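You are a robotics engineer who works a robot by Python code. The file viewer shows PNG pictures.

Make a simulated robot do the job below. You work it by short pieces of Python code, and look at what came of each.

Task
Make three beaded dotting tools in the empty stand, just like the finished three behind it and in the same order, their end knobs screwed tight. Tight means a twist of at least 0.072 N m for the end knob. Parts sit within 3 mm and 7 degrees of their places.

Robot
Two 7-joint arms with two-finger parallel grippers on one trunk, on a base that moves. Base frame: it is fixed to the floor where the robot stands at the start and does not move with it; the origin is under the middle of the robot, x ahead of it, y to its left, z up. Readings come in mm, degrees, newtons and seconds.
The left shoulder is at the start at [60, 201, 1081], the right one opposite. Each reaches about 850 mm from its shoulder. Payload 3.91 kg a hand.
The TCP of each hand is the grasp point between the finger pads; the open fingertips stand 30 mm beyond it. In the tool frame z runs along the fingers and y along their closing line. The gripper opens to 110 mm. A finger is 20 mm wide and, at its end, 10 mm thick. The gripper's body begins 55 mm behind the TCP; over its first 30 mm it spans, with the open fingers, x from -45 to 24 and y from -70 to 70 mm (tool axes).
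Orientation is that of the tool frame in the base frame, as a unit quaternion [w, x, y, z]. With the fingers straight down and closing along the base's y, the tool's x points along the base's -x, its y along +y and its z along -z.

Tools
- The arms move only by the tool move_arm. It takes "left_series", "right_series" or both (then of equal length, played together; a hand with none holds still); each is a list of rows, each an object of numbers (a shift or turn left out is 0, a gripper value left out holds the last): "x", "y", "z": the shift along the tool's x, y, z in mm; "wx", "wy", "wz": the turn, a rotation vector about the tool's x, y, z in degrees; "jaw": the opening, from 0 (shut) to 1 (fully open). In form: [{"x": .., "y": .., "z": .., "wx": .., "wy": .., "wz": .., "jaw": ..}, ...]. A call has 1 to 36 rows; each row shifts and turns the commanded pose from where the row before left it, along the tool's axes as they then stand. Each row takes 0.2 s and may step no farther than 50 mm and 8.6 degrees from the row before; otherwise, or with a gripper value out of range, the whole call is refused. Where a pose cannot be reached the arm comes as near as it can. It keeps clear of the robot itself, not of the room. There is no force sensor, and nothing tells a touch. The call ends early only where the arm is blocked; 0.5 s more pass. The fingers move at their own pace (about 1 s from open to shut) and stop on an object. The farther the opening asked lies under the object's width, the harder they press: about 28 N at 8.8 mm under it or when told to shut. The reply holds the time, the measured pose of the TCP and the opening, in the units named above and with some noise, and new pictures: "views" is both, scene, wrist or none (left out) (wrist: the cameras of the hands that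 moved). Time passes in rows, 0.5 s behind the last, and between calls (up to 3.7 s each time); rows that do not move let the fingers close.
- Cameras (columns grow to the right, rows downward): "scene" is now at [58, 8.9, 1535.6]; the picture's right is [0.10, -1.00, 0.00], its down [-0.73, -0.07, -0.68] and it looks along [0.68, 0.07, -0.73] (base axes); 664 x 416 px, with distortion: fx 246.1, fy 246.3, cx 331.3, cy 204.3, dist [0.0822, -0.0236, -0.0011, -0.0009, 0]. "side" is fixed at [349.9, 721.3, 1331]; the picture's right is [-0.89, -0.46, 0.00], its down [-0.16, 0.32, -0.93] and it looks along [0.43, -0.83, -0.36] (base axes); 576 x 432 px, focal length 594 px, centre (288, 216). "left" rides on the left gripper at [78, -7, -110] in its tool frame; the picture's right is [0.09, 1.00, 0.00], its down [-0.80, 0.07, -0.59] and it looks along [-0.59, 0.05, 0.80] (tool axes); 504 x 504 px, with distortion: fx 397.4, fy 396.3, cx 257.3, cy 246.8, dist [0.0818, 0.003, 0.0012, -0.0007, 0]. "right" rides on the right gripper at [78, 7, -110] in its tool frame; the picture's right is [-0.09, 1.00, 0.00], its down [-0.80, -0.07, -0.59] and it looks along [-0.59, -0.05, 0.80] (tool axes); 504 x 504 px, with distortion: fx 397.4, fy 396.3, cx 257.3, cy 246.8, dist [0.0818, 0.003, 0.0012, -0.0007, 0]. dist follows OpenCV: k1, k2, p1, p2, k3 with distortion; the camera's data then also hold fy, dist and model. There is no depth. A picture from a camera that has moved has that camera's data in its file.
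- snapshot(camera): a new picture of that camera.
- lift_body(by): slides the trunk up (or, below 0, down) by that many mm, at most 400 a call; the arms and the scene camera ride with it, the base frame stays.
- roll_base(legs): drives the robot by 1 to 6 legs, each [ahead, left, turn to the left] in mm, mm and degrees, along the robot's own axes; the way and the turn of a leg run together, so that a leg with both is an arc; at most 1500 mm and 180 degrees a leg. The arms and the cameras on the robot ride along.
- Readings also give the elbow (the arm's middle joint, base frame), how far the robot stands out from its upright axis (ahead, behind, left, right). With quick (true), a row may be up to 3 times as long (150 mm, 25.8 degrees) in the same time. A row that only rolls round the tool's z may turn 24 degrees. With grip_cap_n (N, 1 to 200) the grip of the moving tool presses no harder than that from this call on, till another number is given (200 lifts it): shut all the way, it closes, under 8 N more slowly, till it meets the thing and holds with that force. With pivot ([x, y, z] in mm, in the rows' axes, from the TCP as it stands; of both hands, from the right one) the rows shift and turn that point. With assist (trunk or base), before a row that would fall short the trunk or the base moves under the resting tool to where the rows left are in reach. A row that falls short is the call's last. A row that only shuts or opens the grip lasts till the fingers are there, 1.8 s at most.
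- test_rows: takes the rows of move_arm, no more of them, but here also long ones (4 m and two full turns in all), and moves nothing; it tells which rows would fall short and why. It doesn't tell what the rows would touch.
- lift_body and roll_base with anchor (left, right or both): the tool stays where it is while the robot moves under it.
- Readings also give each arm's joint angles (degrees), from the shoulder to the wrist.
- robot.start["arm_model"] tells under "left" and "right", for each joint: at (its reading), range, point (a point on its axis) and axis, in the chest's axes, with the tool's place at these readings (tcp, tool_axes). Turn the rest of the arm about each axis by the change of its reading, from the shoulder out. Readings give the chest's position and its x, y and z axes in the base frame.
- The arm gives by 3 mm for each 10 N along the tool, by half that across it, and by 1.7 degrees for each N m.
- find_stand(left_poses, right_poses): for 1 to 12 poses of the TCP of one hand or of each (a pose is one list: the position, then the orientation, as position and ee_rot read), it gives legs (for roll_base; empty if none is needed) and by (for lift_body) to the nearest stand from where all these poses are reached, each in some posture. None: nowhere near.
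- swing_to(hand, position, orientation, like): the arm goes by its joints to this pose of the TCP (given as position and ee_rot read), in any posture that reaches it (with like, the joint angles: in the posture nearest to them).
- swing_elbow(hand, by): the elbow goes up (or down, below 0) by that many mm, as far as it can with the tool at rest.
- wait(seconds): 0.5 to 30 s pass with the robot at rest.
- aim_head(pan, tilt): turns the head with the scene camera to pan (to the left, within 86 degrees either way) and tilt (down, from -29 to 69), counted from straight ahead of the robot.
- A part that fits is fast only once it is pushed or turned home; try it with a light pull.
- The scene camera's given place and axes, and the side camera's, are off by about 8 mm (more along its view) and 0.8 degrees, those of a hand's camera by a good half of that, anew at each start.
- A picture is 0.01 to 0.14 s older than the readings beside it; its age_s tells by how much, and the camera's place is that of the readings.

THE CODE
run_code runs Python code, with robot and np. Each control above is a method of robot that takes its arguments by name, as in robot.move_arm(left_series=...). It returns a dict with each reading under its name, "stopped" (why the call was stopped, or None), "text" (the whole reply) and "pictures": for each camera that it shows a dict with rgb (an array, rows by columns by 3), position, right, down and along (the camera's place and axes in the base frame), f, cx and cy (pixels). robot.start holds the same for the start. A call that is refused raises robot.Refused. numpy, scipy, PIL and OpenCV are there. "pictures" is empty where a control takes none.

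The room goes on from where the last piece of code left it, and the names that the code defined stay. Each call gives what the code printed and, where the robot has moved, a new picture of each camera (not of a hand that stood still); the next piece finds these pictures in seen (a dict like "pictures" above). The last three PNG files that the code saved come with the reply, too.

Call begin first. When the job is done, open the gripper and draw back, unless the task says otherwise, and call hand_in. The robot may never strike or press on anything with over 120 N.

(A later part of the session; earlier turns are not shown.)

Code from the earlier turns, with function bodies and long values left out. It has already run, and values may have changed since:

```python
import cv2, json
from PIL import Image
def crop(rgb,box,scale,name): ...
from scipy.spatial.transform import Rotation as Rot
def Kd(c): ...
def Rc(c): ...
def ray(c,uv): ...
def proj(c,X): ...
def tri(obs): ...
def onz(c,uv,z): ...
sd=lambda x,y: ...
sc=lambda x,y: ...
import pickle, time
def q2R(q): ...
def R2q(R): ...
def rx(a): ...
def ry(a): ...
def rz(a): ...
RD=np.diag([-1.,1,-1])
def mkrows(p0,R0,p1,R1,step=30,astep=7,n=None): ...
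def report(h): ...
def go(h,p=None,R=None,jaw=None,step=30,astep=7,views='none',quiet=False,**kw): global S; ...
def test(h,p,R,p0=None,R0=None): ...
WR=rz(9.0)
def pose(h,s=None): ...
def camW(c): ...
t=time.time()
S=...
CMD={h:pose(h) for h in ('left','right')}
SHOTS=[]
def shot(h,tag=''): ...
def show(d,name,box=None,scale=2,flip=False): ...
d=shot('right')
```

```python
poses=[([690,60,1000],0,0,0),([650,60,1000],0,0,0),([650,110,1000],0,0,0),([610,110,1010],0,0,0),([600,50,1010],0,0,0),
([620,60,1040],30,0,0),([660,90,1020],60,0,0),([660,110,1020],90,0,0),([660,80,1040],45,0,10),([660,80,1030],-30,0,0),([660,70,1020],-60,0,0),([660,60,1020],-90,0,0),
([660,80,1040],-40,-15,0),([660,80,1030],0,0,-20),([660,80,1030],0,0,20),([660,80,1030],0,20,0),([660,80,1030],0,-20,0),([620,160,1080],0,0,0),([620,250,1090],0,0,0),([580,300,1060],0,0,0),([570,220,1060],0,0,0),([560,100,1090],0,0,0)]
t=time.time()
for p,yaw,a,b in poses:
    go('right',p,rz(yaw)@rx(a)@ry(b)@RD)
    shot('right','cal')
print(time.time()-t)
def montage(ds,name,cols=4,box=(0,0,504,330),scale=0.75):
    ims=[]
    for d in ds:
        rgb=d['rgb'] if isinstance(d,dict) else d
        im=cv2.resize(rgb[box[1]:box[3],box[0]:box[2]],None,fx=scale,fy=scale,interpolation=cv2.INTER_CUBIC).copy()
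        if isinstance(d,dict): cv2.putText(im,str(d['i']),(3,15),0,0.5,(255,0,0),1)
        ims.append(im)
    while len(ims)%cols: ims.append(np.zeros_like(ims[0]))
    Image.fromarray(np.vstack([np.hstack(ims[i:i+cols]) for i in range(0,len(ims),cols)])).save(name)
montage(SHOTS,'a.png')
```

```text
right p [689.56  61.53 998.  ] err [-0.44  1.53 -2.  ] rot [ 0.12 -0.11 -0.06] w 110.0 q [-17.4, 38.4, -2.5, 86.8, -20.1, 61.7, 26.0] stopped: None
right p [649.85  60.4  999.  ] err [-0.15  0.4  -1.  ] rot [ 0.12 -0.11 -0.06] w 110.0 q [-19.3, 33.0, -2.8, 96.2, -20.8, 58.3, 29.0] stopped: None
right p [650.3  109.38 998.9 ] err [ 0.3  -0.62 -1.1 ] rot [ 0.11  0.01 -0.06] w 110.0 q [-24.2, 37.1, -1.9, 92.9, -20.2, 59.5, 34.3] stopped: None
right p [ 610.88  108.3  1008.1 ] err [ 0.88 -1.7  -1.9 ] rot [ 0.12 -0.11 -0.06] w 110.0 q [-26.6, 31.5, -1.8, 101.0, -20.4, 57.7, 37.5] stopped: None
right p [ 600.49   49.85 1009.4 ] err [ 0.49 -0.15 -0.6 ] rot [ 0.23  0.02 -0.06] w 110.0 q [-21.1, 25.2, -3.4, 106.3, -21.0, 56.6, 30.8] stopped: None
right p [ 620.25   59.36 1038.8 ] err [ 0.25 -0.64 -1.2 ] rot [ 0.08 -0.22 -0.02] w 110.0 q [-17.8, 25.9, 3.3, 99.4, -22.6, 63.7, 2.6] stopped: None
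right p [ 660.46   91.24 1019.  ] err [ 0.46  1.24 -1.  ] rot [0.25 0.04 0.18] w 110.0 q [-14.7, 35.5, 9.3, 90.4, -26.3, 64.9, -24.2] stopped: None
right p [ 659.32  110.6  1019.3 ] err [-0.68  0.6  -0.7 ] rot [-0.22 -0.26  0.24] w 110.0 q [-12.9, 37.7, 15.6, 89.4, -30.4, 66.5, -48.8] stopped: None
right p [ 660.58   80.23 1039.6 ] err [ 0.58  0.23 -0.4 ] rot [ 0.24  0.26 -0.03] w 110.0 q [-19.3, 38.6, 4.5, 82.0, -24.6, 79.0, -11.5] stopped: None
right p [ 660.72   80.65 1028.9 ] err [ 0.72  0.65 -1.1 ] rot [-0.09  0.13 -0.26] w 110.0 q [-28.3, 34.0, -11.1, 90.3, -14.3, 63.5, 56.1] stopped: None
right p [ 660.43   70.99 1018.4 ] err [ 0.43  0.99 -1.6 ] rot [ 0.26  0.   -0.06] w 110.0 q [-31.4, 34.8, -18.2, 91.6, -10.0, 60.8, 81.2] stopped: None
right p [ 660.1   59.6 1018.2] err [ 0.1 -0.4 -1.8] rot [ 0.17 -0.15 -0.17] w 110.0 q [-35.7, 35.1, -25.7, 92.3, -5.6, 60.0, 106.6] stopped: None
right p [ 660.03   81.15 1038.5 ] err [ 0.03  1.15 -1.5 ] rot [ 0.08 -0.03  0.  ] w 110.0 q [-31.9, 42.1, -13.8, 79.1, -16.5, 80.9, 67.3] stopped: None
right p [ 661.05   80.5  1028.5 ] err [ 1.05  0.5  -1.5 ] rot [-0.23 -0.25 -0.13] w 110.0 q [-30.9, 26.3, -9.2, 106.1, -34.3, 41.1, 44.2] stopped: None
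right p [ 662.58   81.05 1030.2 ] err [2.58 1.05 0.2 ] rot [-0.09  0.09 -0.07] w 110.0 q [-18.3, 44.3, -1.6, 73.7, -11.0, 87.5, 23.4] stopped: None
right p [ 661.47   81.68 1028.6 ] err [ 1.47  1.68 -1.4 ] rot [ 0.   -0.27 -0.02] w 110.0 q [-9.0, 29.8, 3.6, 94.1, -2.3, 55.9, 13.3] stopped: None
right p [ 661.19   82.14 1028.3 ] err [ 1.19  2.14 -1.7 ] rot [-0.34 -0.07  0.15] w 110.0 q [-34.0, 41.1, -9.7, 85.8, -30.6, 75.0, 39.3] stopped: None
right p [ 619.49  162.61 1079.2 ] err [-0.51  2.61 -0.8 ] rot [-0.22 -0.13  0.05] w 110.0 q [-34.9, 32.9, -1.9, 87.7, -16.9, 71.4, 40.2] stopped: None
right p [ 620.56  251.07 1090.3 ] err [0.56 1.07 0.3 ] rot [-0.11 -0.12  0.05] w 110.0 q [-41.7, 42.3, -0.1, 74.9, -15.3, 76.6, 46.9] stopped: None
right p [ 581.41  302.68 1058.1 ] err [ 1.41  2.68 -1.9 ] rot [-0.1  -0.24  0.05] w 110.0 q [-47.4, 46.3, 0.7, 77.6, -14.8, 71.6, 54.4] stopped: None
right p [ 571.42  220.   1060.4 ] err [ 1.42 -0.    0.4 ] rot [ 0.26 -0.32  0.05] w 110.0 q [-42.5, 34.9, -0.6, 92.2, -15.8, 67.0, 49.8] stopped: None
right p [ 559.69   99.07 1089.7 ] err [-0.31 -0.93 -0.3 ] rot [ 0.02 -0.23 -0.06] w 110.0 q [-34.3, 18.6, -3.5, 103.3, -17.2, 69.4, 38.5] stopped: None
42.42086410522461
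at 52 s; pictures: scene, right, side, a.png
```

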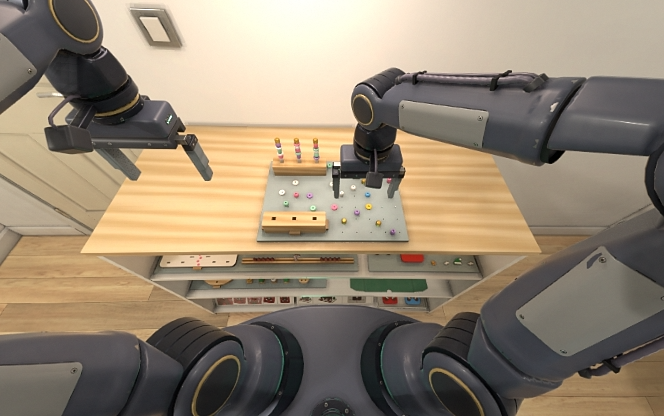

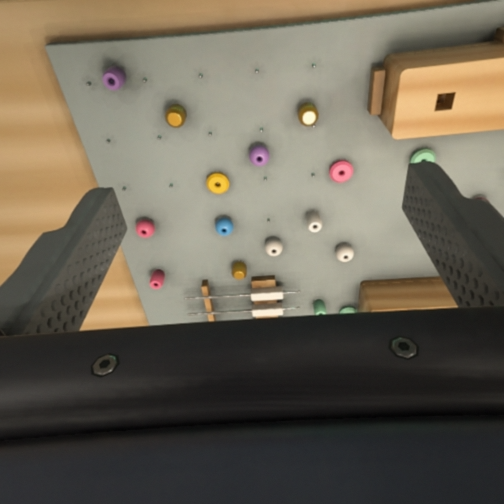

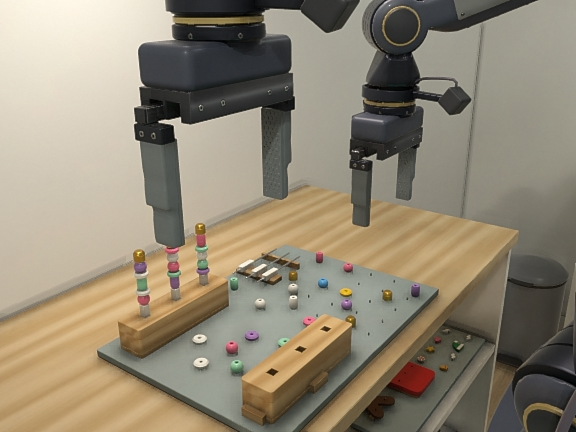

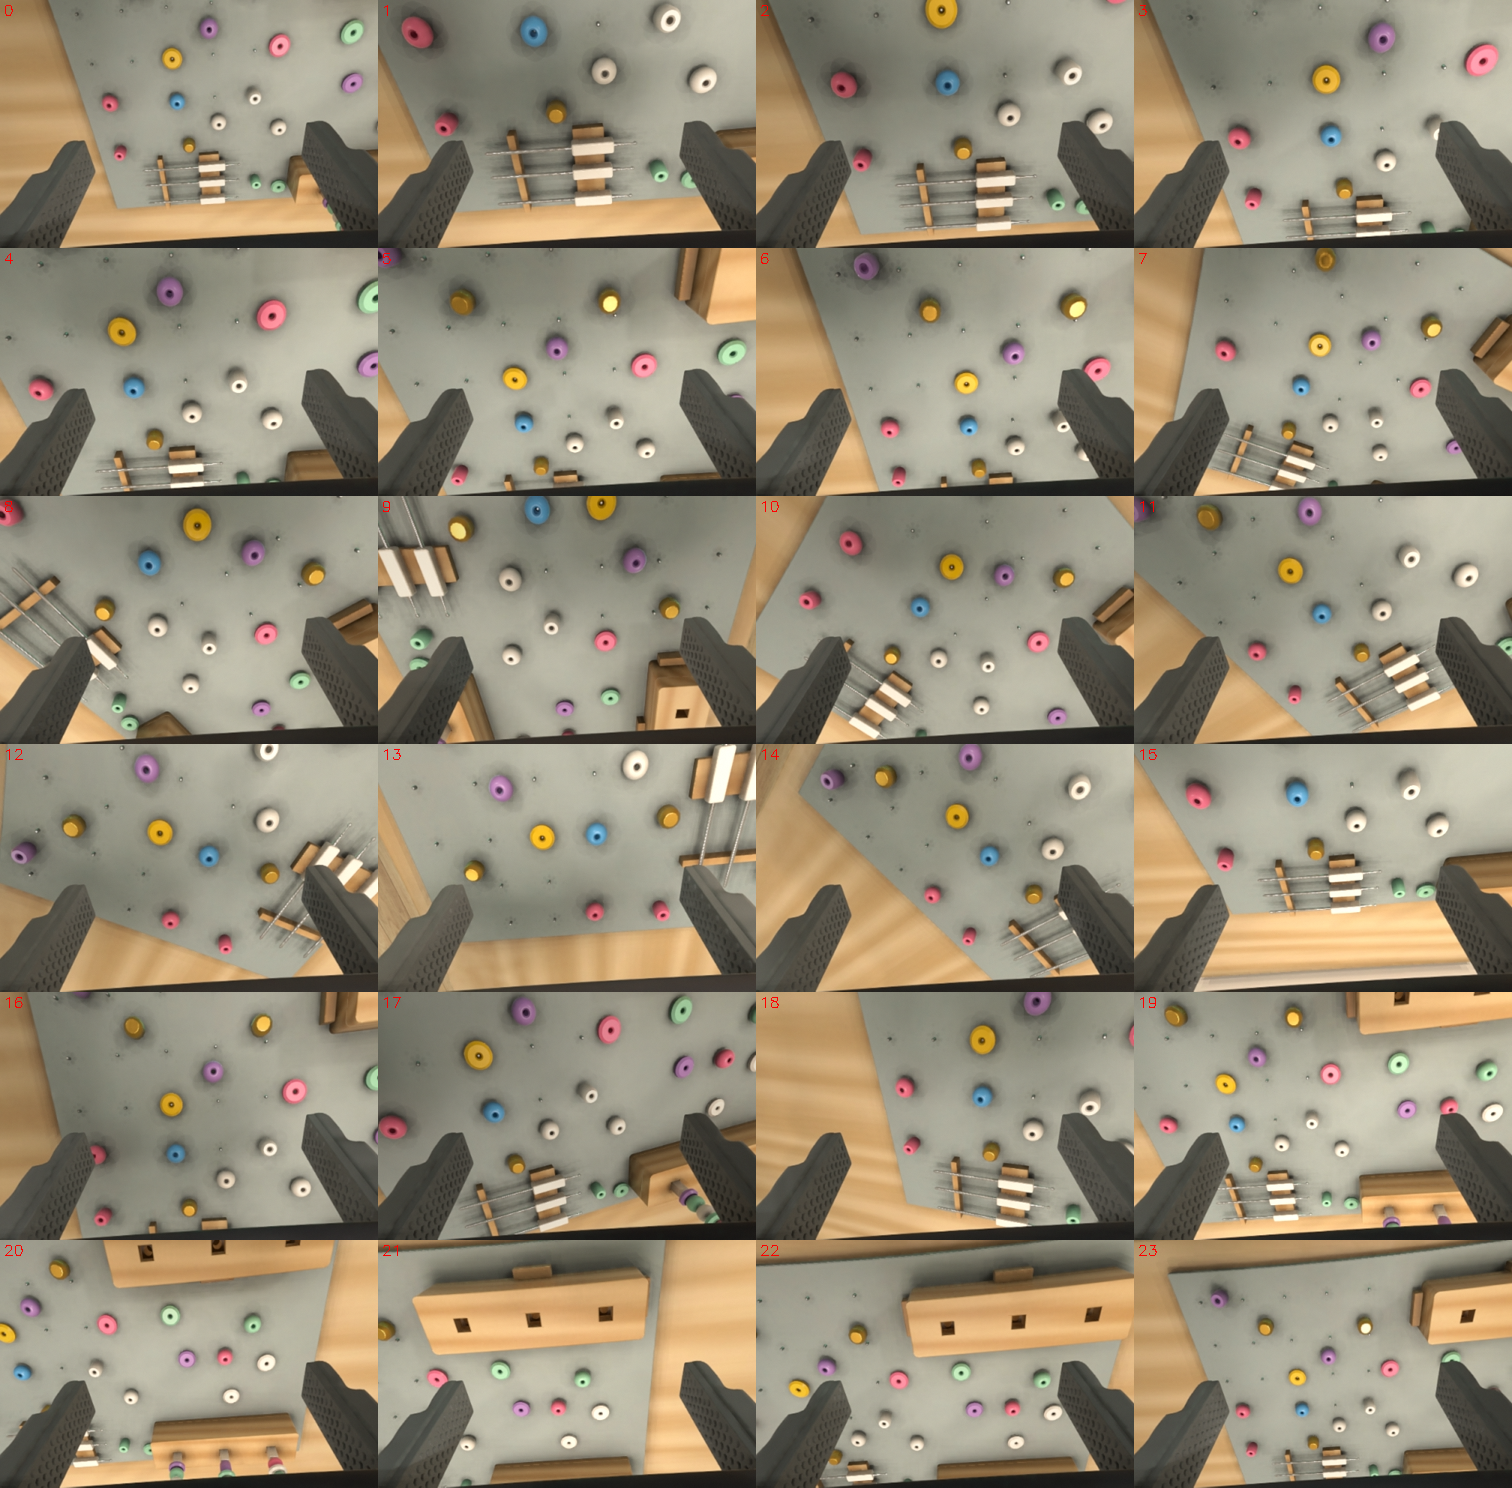

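```python
go('right',[500,-130,1150],RD)
go('left',[580,320,1090],RD)
poses=[([580,320,1060],0,0,0),([620,290,1040],0,0,0),([560,280,1040],0,0,0),([600,240,1040],0,0,0),([620,180,1020],0,0,0),([640,110,1010],0,0,0),([600,80,1020],0,0,0),
([640,120,1030],-30,0,0),([640,140,1020],-60,0,0),([640,170,1030],-90,0,0),([620,280,1040],-90,0,0),([620,200,1040],-45,0,10),([620,200,1040],30,0,0),([620,200,1030],60,0,0),([610,200,1030],90,0,0),
([620,200,1040],40,15,0),([630,180,1040],0,0,-20),([630,180,1040],0,0,20),([630,180,1040],0,20,0),([630,180,1040],0,-20,0),([600,280,1060],0,0,-35)]
for p,yaw,a,b in poses:
    go('left',p,rz(yaw)@rx(a)@ry(b)@RD)
    shot('left','cal')
montage(SHOTS[24:],'a.png')
```

```text
right p [ 499.83 -129.   1149.9 ] err [-0.17  1.   -0.1 ] rot [ 0.13 -0.22 -0.06] w 110.0 q [-18.6, -9.1, -15.9, 106.5, -22.5, 83.6, 5.6] stopped: None
left p [ 580.79  320.   1090.4 ] err [ 0.79 -0.    0.4 ] rot [-0.02  0.23 -0.06] w 110.1 q [-24.8, 14.5, -5.8, 103.1, -18.5, 70.3, 26.6] stopped: None
left p [ 582.    318.77 1060.  ] err [ 2.   -1.23  0.  ] rot [-0.02  0.23 -0.06] w 110.1 q [-23.8, 16.6, -6.3, 106.2, -19.1, 64.9, 27.0] stopped: None
left p [ 618.92  287.66 1037.7 ] err [-1.08 -2.34 -2.3 ] rot [-0.02  0.23 -0.06] w 110.1 q [-24.2, 25.9, -5.7, 99.5, -18.5, 62.8, 28.5] stopped: None
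left p [ 560.35  278.39 1040.  ] err [ 0.35 -1.61  0.  ] rot [ 0.11  0.12 -0.06] w 110.1 q [-28.5, 18.8, -4.8, 110.6, -19.4, 60.4, 35.1] stopped: None
left p [ 602.16  237.52 1040.  ] err [ 2.16 -2.48  0.  ] rot [ 0.1   0.24 -0.06] w 110.1 q [-29.9, 27.6, -3.8, 100.3, -18.3, 62.7, 36.5] stopped: None
left p [ 622.15  179.03 1020.  ] err [ 2.15 -0.97  0.  ] rot [ 0.22  0.13 -0.06] w 110.1 q [-33.3, 37.3, -2.8, 92.5, -17.7, 62.0, 41.0] stopped: None
left p [ 640.18  108.68 1008.4 ] err [ 0.18 -1.32 -1.6 ] rot [ 0.11  0.12 -0.06] w 110.1 q [-37.5, 47.6, -1.7, 80.4, -16.5, 65.0, 45.1] stopped: None
left p [ 602.14   78.46 1019.9 ] err [ 2.14 -1.54 -0.1 ] rot [0.11 0.01 0.05] w 110.1 q [-42.9, 46.2, -0.9, 83.4, -15.7, 64.9, 50.7] stopped: None
left p [ 640.53  119.27 1028.1 ] err [ 0.53 -0.73 -1.9 ] rot [-0.04 -0.23 -0.15] w 110.1 q [-33.0, 44.9, 5.1, 80.9, -21.2, 68.0, 17.3] stopped: None
left p [ 641.71  139.3  1020.5 ] err [ 1.71 -0.7   0.5 ] rot [ 0.1  -0.05 -0.32] w 110.1 q [-26.8, 43.9, 11.2, 83.8, -26.1, 67.5, -11.3] stopped: None
left p [ 640.77  169.53 1028.6 ] err [ 0.77 -0.47 -1.4 ] rot [ 0.11 -0.4  -0.08] w 110.1 q [-19.9, 40.5, 17.5, 87.0, -30.2, 68.6, -40.7] stopped: None
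left p [ 618.63  279.92 1039.  ] err [-1.37 -0.08 -1.  ] rot [-0.06 -0.25  0.24] w 110.1 q [-8.2, 26.7, 16.7, 99.7, -28.6, 65.5, -51.6] stopped: None
left p [ 621.4   200.38 1039.2 ] err [ 1.4   0.38 -0.8 ] rot [-0.13 -0.15 -0.11] w 110.1 q [-25.7, 39.4, 7.9, 85.6, -23.9, 78.0, -1.3] stopped: None
left p [ 620.74  200.07 1039.3 ] err [ 0.74  0.07 -0.7 ] rot [ 0.22  0.08 -0.13] w 110.1 q [-36.1, 33.8, -8.3, 93.1, -14.6, 64.0, 66.3] stopped: None
left p [ 620.42  198.9  1030.  ] err [ 0.42 -1.1   0.  ] rot [ 0.06 -0.09  0.34] w 110.1 q [-40.6, 35.2, -15.4, 94.0, -10.3, 61.5, 93.2] stopped: None
left p [ 610.53  199.97 1030.2 ] err [ 0.53 -0.03  0.2 ] rot [-0.24 -0.1   0.08] w 110.1 q [-46.6, 34.7, -22.7, 96.3, -5.8, 60.2, 120.1] stopped: None
left p [ 620.82  198.97 1040.2 ] err [ 0.82 -1.03  0.2 ] rot [-0.01 -0.22 -0.15] w 110.1 q [-39.2, 42.4, -11.7, 82.5, -14.3, 80.4, 75.8] stopped: None
left p [ 630.27  180.21 1040.  ] err [0.27 0.21 0.  ] rot [-0.  -0.1 -0.2] w 110.1 q [-42.0, 30.1, -7.5, 103.7, -34.1, 45.9, 56.0] stopped: None
left p [ 629.9   179.95 1040.  ] err [-0.1  -0.05  0.  ] rot [ 0.2   0.13 -0.36] w 110.1 q [-26.3, 46.3, 1.4, 73.8, -8.6, 87.2, 33.4] stopped: None
left p [ 630.09  180.08 1039.7 ] err [ 0.09  0.08 -0.3 ] rot [ 0.13 -0.38 -0.03] w 110.1 q [-41.7, 45.1, -6.3, 81.6, -27.5, 80.3, 47.6] stopped: None
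left p [ 630.05  179.67 1039.6 ] err [ 0.05 -0.33 -0.4 ] rot [ 0.13 -0.05  0.04] w 110.1 q [-19.2, 31.1, 5.9, 96.2, -4.2, 52.8, 26.9] stopped: None
left p [ 598.79  281.13 1059.9 ] err [-1.21  1.13 -0.1 ] rot [ 0.11 -0.01 -0.1 ] w 110.1 q [-43.6, 10.8, -15.2, 126.1, -60.1, 33.8, 71.5] stopped: None
at 87 s; pictures: scene, right, left, side, a.png
```

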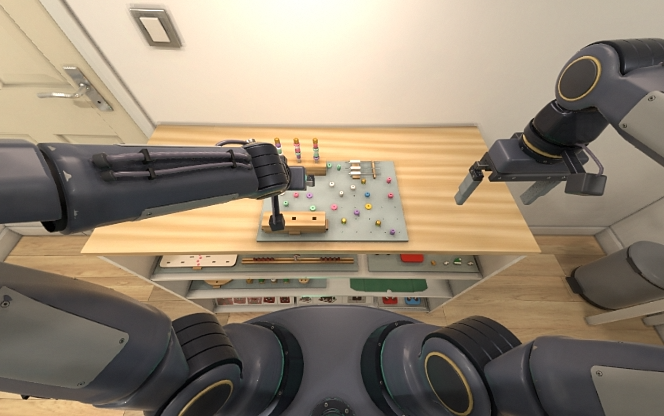

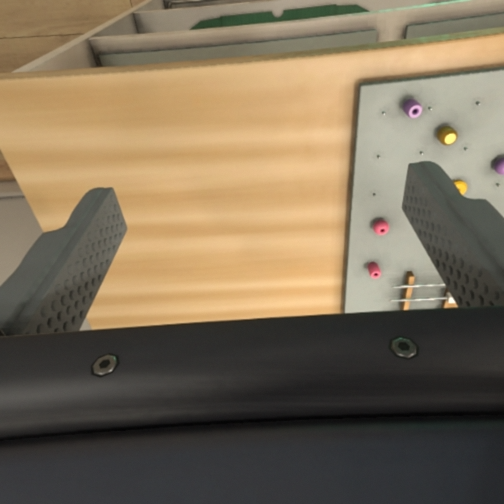

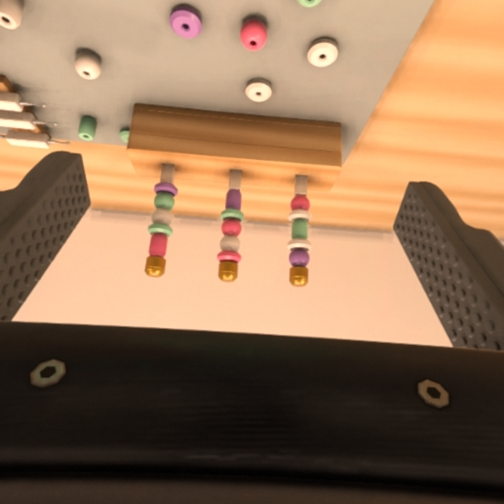

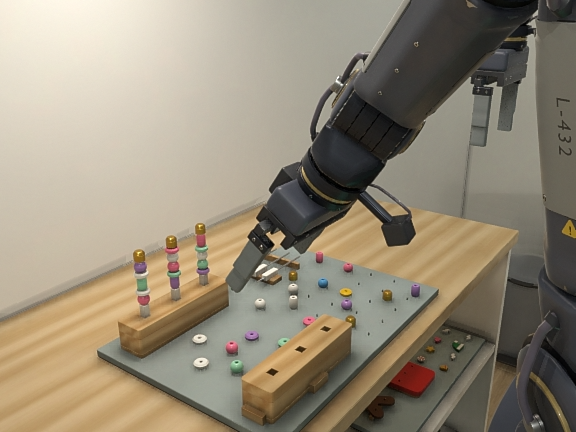

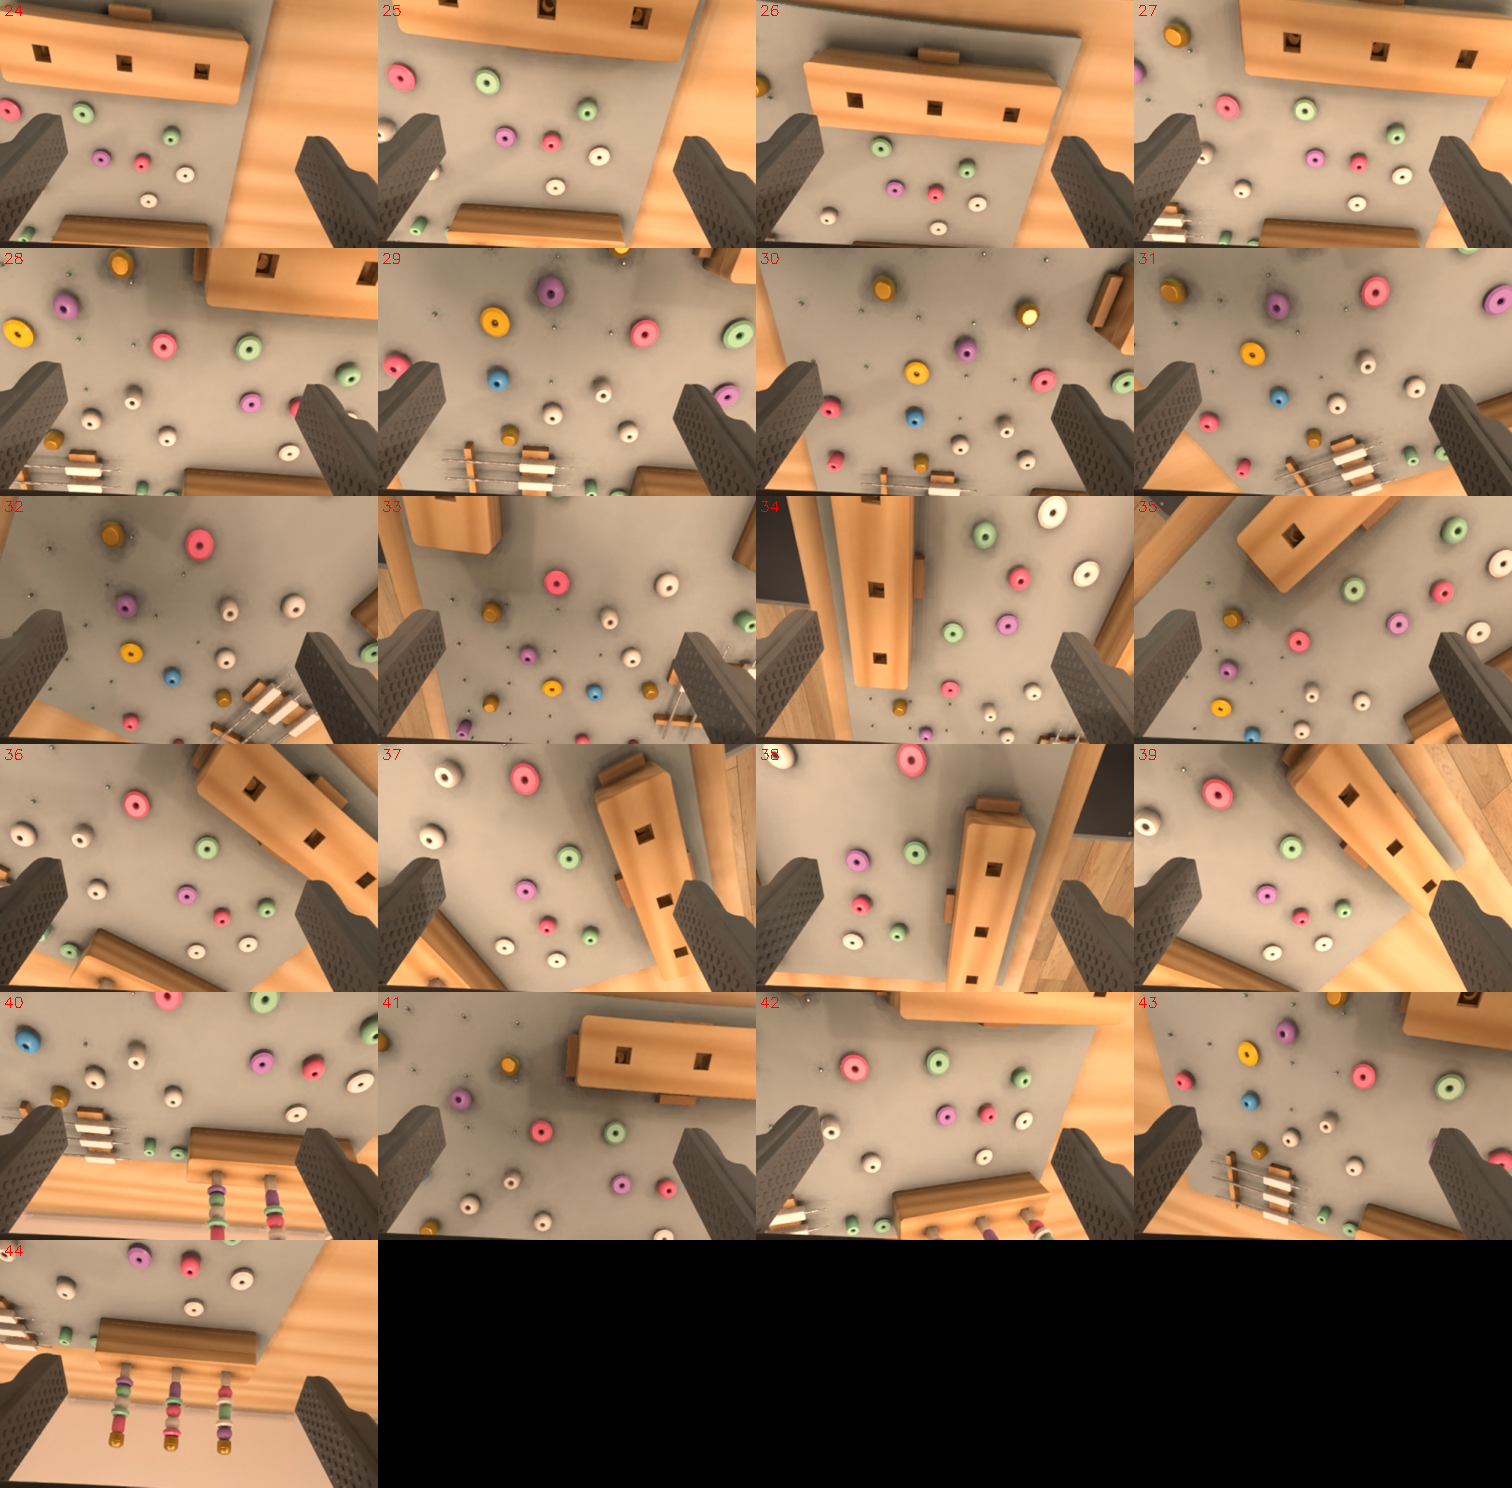

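```python
u3=lambda x,y,s=3:((x+.5)/s-.5,(y+.5)/s-.5)
for n,a,b in [('pinkballA',(436,423),(143,138)),('blue',(708,416),(622,132)),('whitecyl',(1021,396),(1167,81)),('wA',(876,498),(908,295)),('pinkcyl',(477,625),(261,514)),('gcyl',(1025,740),(1131,705))]:
    print(n,tri([(SHOTS[0]['cam'],u3(*a)),(SHOTS[1]['cam'],u3(*b))]))
show(SHOTS[20],'a.png',(0,0,504,330),3)
show(SHOTS[44],'b.png',(120,130,350,300),6,flip=True)
show(SHOTS[27],'c.png',(160,0,504,180),4)
```

```text
pinkballA (array([673.34, -10.23, 907.23]), [np.float64(0.17539226904991012), np.float64(0.175392269050016)])
blue (array([677.16,  60.43, 907.71]), [np.float64(0.18691625358007452), np.float64(0.18691625358008396)])
whitecyl (array([677.81, 140.01, 911.36]), [np.float64(0.31984034918138443), np.float64(0.3198403491815865)])
wA (array([704.51, 102.98, 906.84]), [np.float64(0.02296139892901076), np.float64(0.02296139892907561)])
pinkcyl (array([731.86, -13.11, 910.95]), [np.float64(0.28255727904494715), np.float64(0.28255727904491806)])
gcyl (array([788.23, 145.74, 910.16]), [np.float64(0.31033040166397624), np.float64(0.31033040166384895)])
at 87 s; pictures: a.png, b.png, c.png
```

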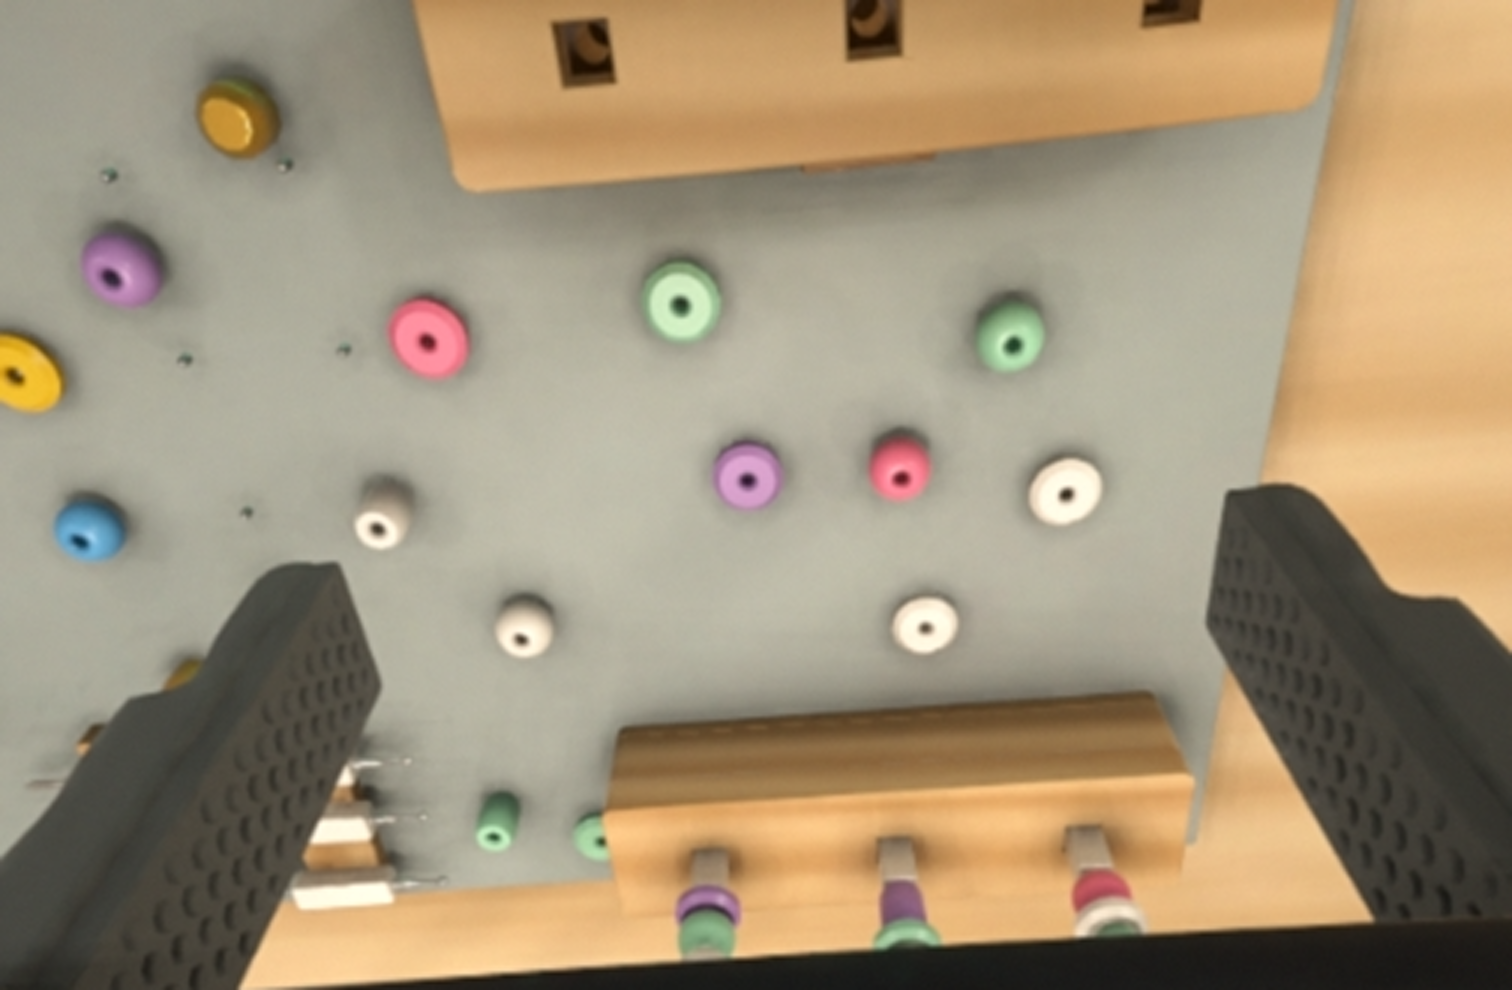

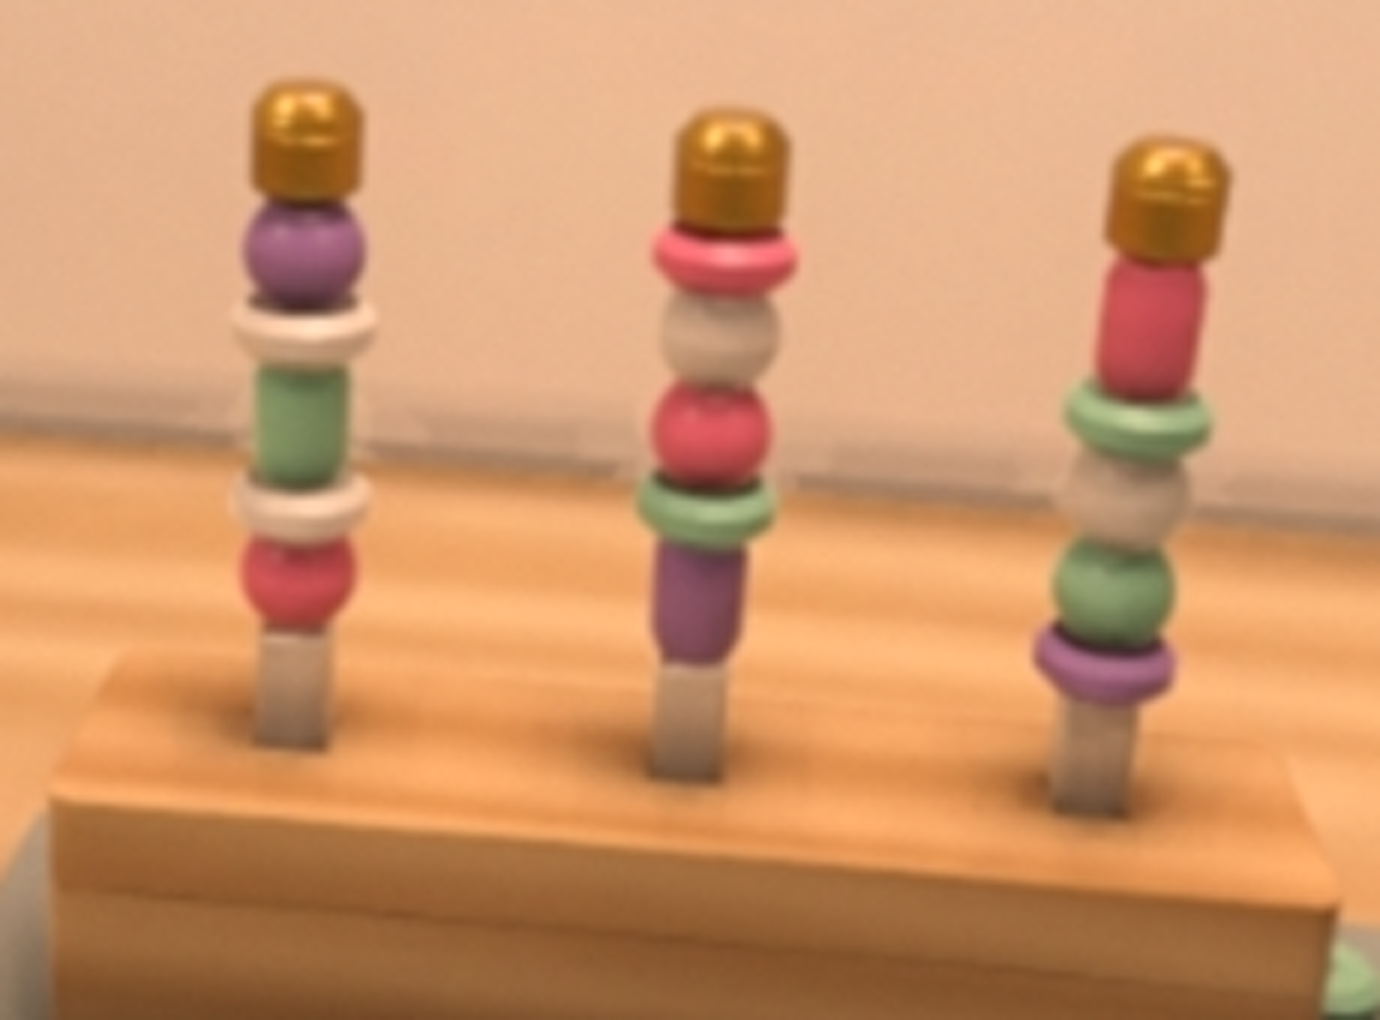

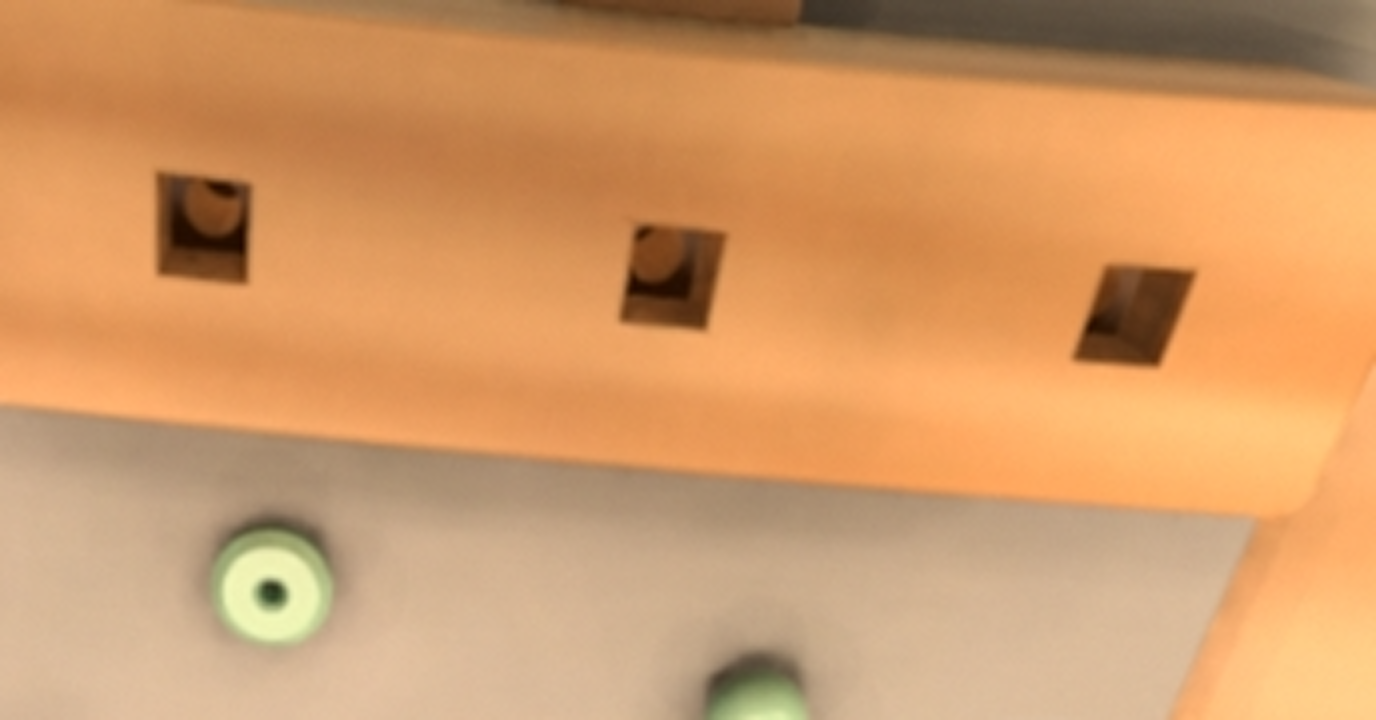

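```python
from scipy.optimize import least_squares
from scipy import ndimage as ndi
ZB,ZC,ZD=907,911,901
PT={}
for n,uv,z in [('purple_ball',(836,119),ZB),('yellow_disc',(688,236),ZD),('pink_disc',(1121,185),ZD),('green_discA',(1412,131),ZD),('purple_disc',(1412,337),ZD),('pink_ballA',(436,423),ZB),('blue_ball',(708,416),ZB),('white_cyl',(1021,396),ZC),('white_ballA',(876,498),ZB),('white_ballB',(1119,521),ZB),('pink_cyl',(477,625),ZC),('green_cyl',(1025,740),ZC),('green_discB',(1114,749),ZD)]:
    PT[n]=onz(SHOTS[0]['cam'],u3(*uv),z)
for n,uv,z in [('green_ball',(1013,345),ZB),('pink_ballB',(901,478),ZB),('white_discA',(1067,494),ZD),('white_discB',(926,628),ZD)]:
    PT[n]=onz(SHOTS[20]['cam'],u3(*uv),z)
PT['purple_cyl']=onz(SHOTS[23]['cam'],(113,80),ZC)
for k,v in PT.items(): print(k,v)
# static mask of gripper (open)
MASK={}
for h in ('left','right'):
    st=np.stack([d['rgb'].astype(float).mean(2) for d in SHOTS if d['h']==h])
    m=np.percentile(st,70,axis=0)<105
    m=ndi.binary_opening(m,iterations=2); m=ndi.binary_fill_holes(m); MASK[h]=ndi.binary_dilation(m,iterations=8)
def find_hole(d,uv,dist,rad=7):
    g=d['rgb'].astype(np.float32).max(2)
    g=np.log(g+20)
    s=397*1.6/dist/1.2
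    resp=cv2.GaussianBlur(g,(0,0),s*1.6)-cv2.GaussianBlur(g,(0,0),s*0.8)
    x,y=int(round(uv[0])),int(round(uv[1]))
    if x<rad+6 or y<rad+6 or x>503-rad-6 or y>503-rad-6: return None
    w=resp[y-rad:y+rad+1,x-rad:x+rad+1]
    j,i=np.unravel_index(w.argmax(),w.shape)
    if i in (0,2*rad) or j in (0,2*rad) or w[j,i]<0.04: return None
    dx=(w[j,i-1]-w[j,i+1])/(2*(w[j,i-1]-2*w[j,i]+w[j,i+1])); dy=(w[j-1,i]-w[j+1,i])/(2*(w[j-1,i]-2*w[j,i]+w[j+1,i]))
    return np.array([x-rad+i+dx,y-rad+j+dy])
# nominal mount from readings
MNT0={}
for h in ('left','right'):
    ds=[d for d in SHOTS if d['h']==h]
    ts=np.array([d['R'].T@(d['cam']['position']-d['p']) for d in ds]); Rs=Rot.from_matrix([d['R'].T@Rc(d['cam']) for d in ds])
    MNT0[h]=(ts.mean(0),Rs.mean().as_matrix()); print(h,ts.mean(0),ts.std(0),np.degrees((Rs*Rs.mean().inv()).as_rotvec().std(0)))
OBS=[]
for d in SHOTS:
    for n,X in PT.items():
        if (X-d['cam']['position'])@d['cam']['along']<50: continue
        uv=proj(d['cam'],X)[0]
        if not(10<uv[0]<494 and 10<uv[1]<494) or MASK[d['h']][int(uv[1]),int(uv[0])]: continue
        f=find_hole(d,uv,(X-d['cam']['position'])@d['cam']['along'],rad=9)
        if f is not None: OBS.append((d['i'],n,f,f-uv))
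print(len(OBS))
def drawobs(ids,name):
    ims=[]
    for i in ids:
        im=cv2.resize(SHOTS[i]['rgb'][:330],None,fx=1.5,fy=1.5,interpolation=cv2.INTER_CUBIC).copy()
        for o in OBS:
            if o[0]==i:
                cv2.drawMarker(im,tuple(int(round(v)) for v in (o[2]+.5)*1.5-.5),(255,0,0),0,7)
                cv2.circle(im,tuple(int(round(v)) for v in (o[2]-o[3]+.5)*1.5-.5),2,(0,0,255))
        ims.append(im)
    Image.fromarray(np.vstack([np.hstack(ims[i:i+2]) for i in range(0,len(ims),2)])).save(name)
drawobs([2,9,13,28,33,38],'a.png')
```

```text
purple_ball [612.58  97.15 907.  ]
yellow_disc [635.1   60.36 901.  ]
pink_disc [633.78 163.16 901.  ]
green_discA [630.04 226.69 901.  ]
purple_disc [677.08 238.23 901.  ]
pink_ballA [673.55 -10.46 907.  ]
blue_ball [677.47  60.18 907.  ]
white_cyl [678.1  140.37 911.  ]
white_ballA [704.44 103.   907.  ]
white_ballB [717.63 169.17 907.  ]
pink_cyl [732.11 -13.29 911.  ]
green_cyl [787.97 145.7  911.  ]
green_discB [801.72 176.05 901.  ]
green_ball [644.61 307.41 907.  ]
pink_ballB [676.63 279.56 907.  ]
white_discA [688.18 324.35 901.  ]
white_discB [726.89 286.22 901.  ]
purple_cyl [545.33   6.05 911.  ]
left [  77.41   -6.4  -110.32] [0.87 0.92 0.87] [0.06 0.09 0.1 ]
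right [  78.26    6.71 -109.81] [0.87 0.98 0.93] [0.07 0.05 0.06]
345
at 87 s; pictures: a.png
```

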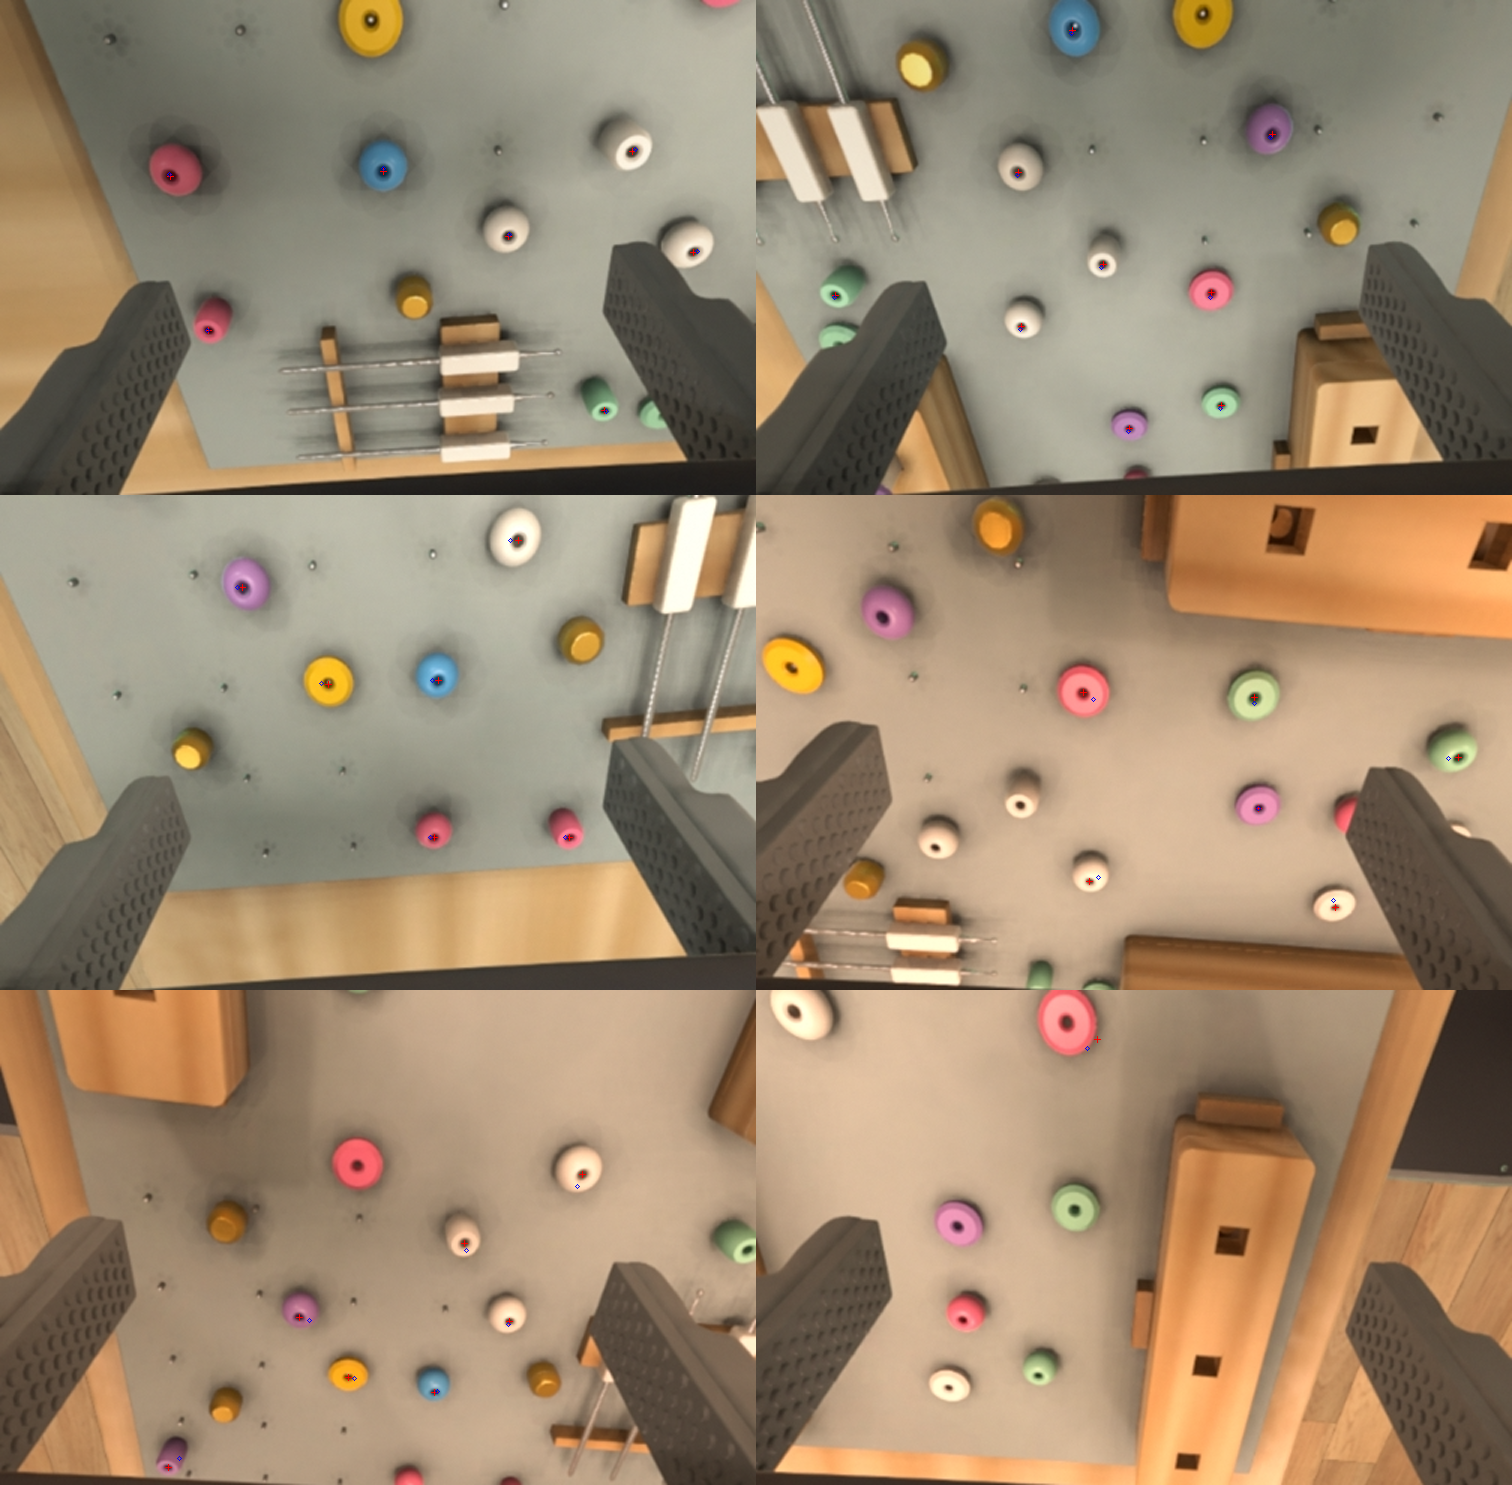

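```python
NAMES=list(PT)
KK=np.array([[397.4,0,257.3],[0,396.3,246.8],[0,0,1.]]);DD=np.array([0.0818,0.003,0.0012,-0.0007,0])
def pcam(Xc):
    x=Xc[:,0]/Xc[:,2];y=Xc[:,1]/Xc[:,2];r2=x*x+y*y;k=1+DD[0]*r2+DD[1]*r2*r2
    xd=x*k+2*DD[2]*x*y+DD[3]*(r2+2*x*x);yd=y*k+DD[2]*(r2+2*y*y)+2*DD[3]*x*y
    return np.stack([397.4*xd+257.3,396.3*yd+246.8],1)
NOM={'left':(np.array([78,-7,-110.]),MNT0['left'][1]),'right':(np.array([78,7,-110.]),MNT0['right'][1])}
def toolpose(d,src):
    if src=='cam':
        t,Rm=NOM[d['h']];R=Rc(d['cam'])@Rm.T; R=Rot.from_matrix(R).as_matrix(); return d['cam']['position']-R@t,R
    if src=='read': return d['p'],d['R']
    if src=='cmd': return d['cmd']
def BA(src,free=None,verbose=True):
    ids=sorted({o[0] for o in OBS}); ix={i:k for k,i in enumerate(ids)}
    TP=[toolpose(SHOTS[i],src) for i in ids]; tp=np.array([a for a,b in TP]); tR=np.array([b for a,b in TP])
    hi=np.array([0 if SHOTS[i]['h']=='left' else 1 for i in ids])
    vi=np.array([ix[o[0]] for o in OBS]); pi=np.array([NAMES.index(o[1]) for o in OBS]); uv=np.array([o[2] for o in OBS])
    n=len(NAMES)
    def un(x):
        m=x[:12].reshape(2,6);X=x[12:12+3*n].reshape(n,3)
        mt=np.array([NOM[h][0]+m[k,:3] for k,h in enumerate(('left','right'))]); mR=np.array([Rot.from_rotvec(np.radians(m[k,3:])).as_matrix()@NOM[h][1] for k,h in enumerate(('left','right'))])
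        dv=x[12+3*n:].reshape(-1,6) if free else np.zeros((len(ids),6))
        return mt,mR,X,dv
    def f(x):
        mt,mR,X,dv=un(x)
        R=Rot.from_rotvec(np.radians(dv[:,3:])).as_matrix()@tR; p=tp+dv[:,:3]
        cp=p+np.einsum('nij,nj->ni',R,mt[hi]); cR=R@mR[hi]
        Xc=np.einsum('nji,nj->ni',cR[vi],X[pi]-cp[vi])
        r=(pcam(Xc)-uv).ravel()/0.35
        if free: r=np.r_[r,(dv[:,:3]/free[0]).ravel(),(dv[:,3:]/free[1]).ravel()]
        return r
    x0=np.r_[np.zeros(12),np.array([PT[k] for k in NAMES]).ravel(),np.zeros(6*len(ids) if free else 0)]
    s=least_squares(f,x0,loss='soft_l1',f_scale=2,max_nfev=40)
    mt,mR,X,dv=un(s.x); res=(f(s.x)[:2*len(OBS)]*0.35).reshape(-1,2)
    if verbose: print(src,free,'median px',np.median(np.linalg.norm(res,axis=1)),'\n',s.x[:12].reshape(2,6))
    return dict(mt=mt,mR=mR,X=X,dv=dv,res=res,ids=ids)
for src in ('cam','read','cmd'): B=BA(src)
```

```text
cam None median px 1.1878946085029372 
 [[-7.04  2.6  11.62 -0.16 -0.06 -0.1 ]
 [ 0.6  -1.06  0.86 -0.1  -0.34  0.05]]
read None median px 1.000191402803088 
 [[-7.19  4.58 11.3   0.16 -0.12 -0.22]
 [ 0.43 -2.21  0.96 -0.18 -0.27 -0.14]]
cmd None median px 1.3716410743870728 
 [[-8.58  5.3  10.6   0.34  0.19 -0.03]
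 [ 0.78 -2.18  1.13 -0.21 -0.34 -0.36]]
at 87 s; pictures: none, as the robot has not moved
```

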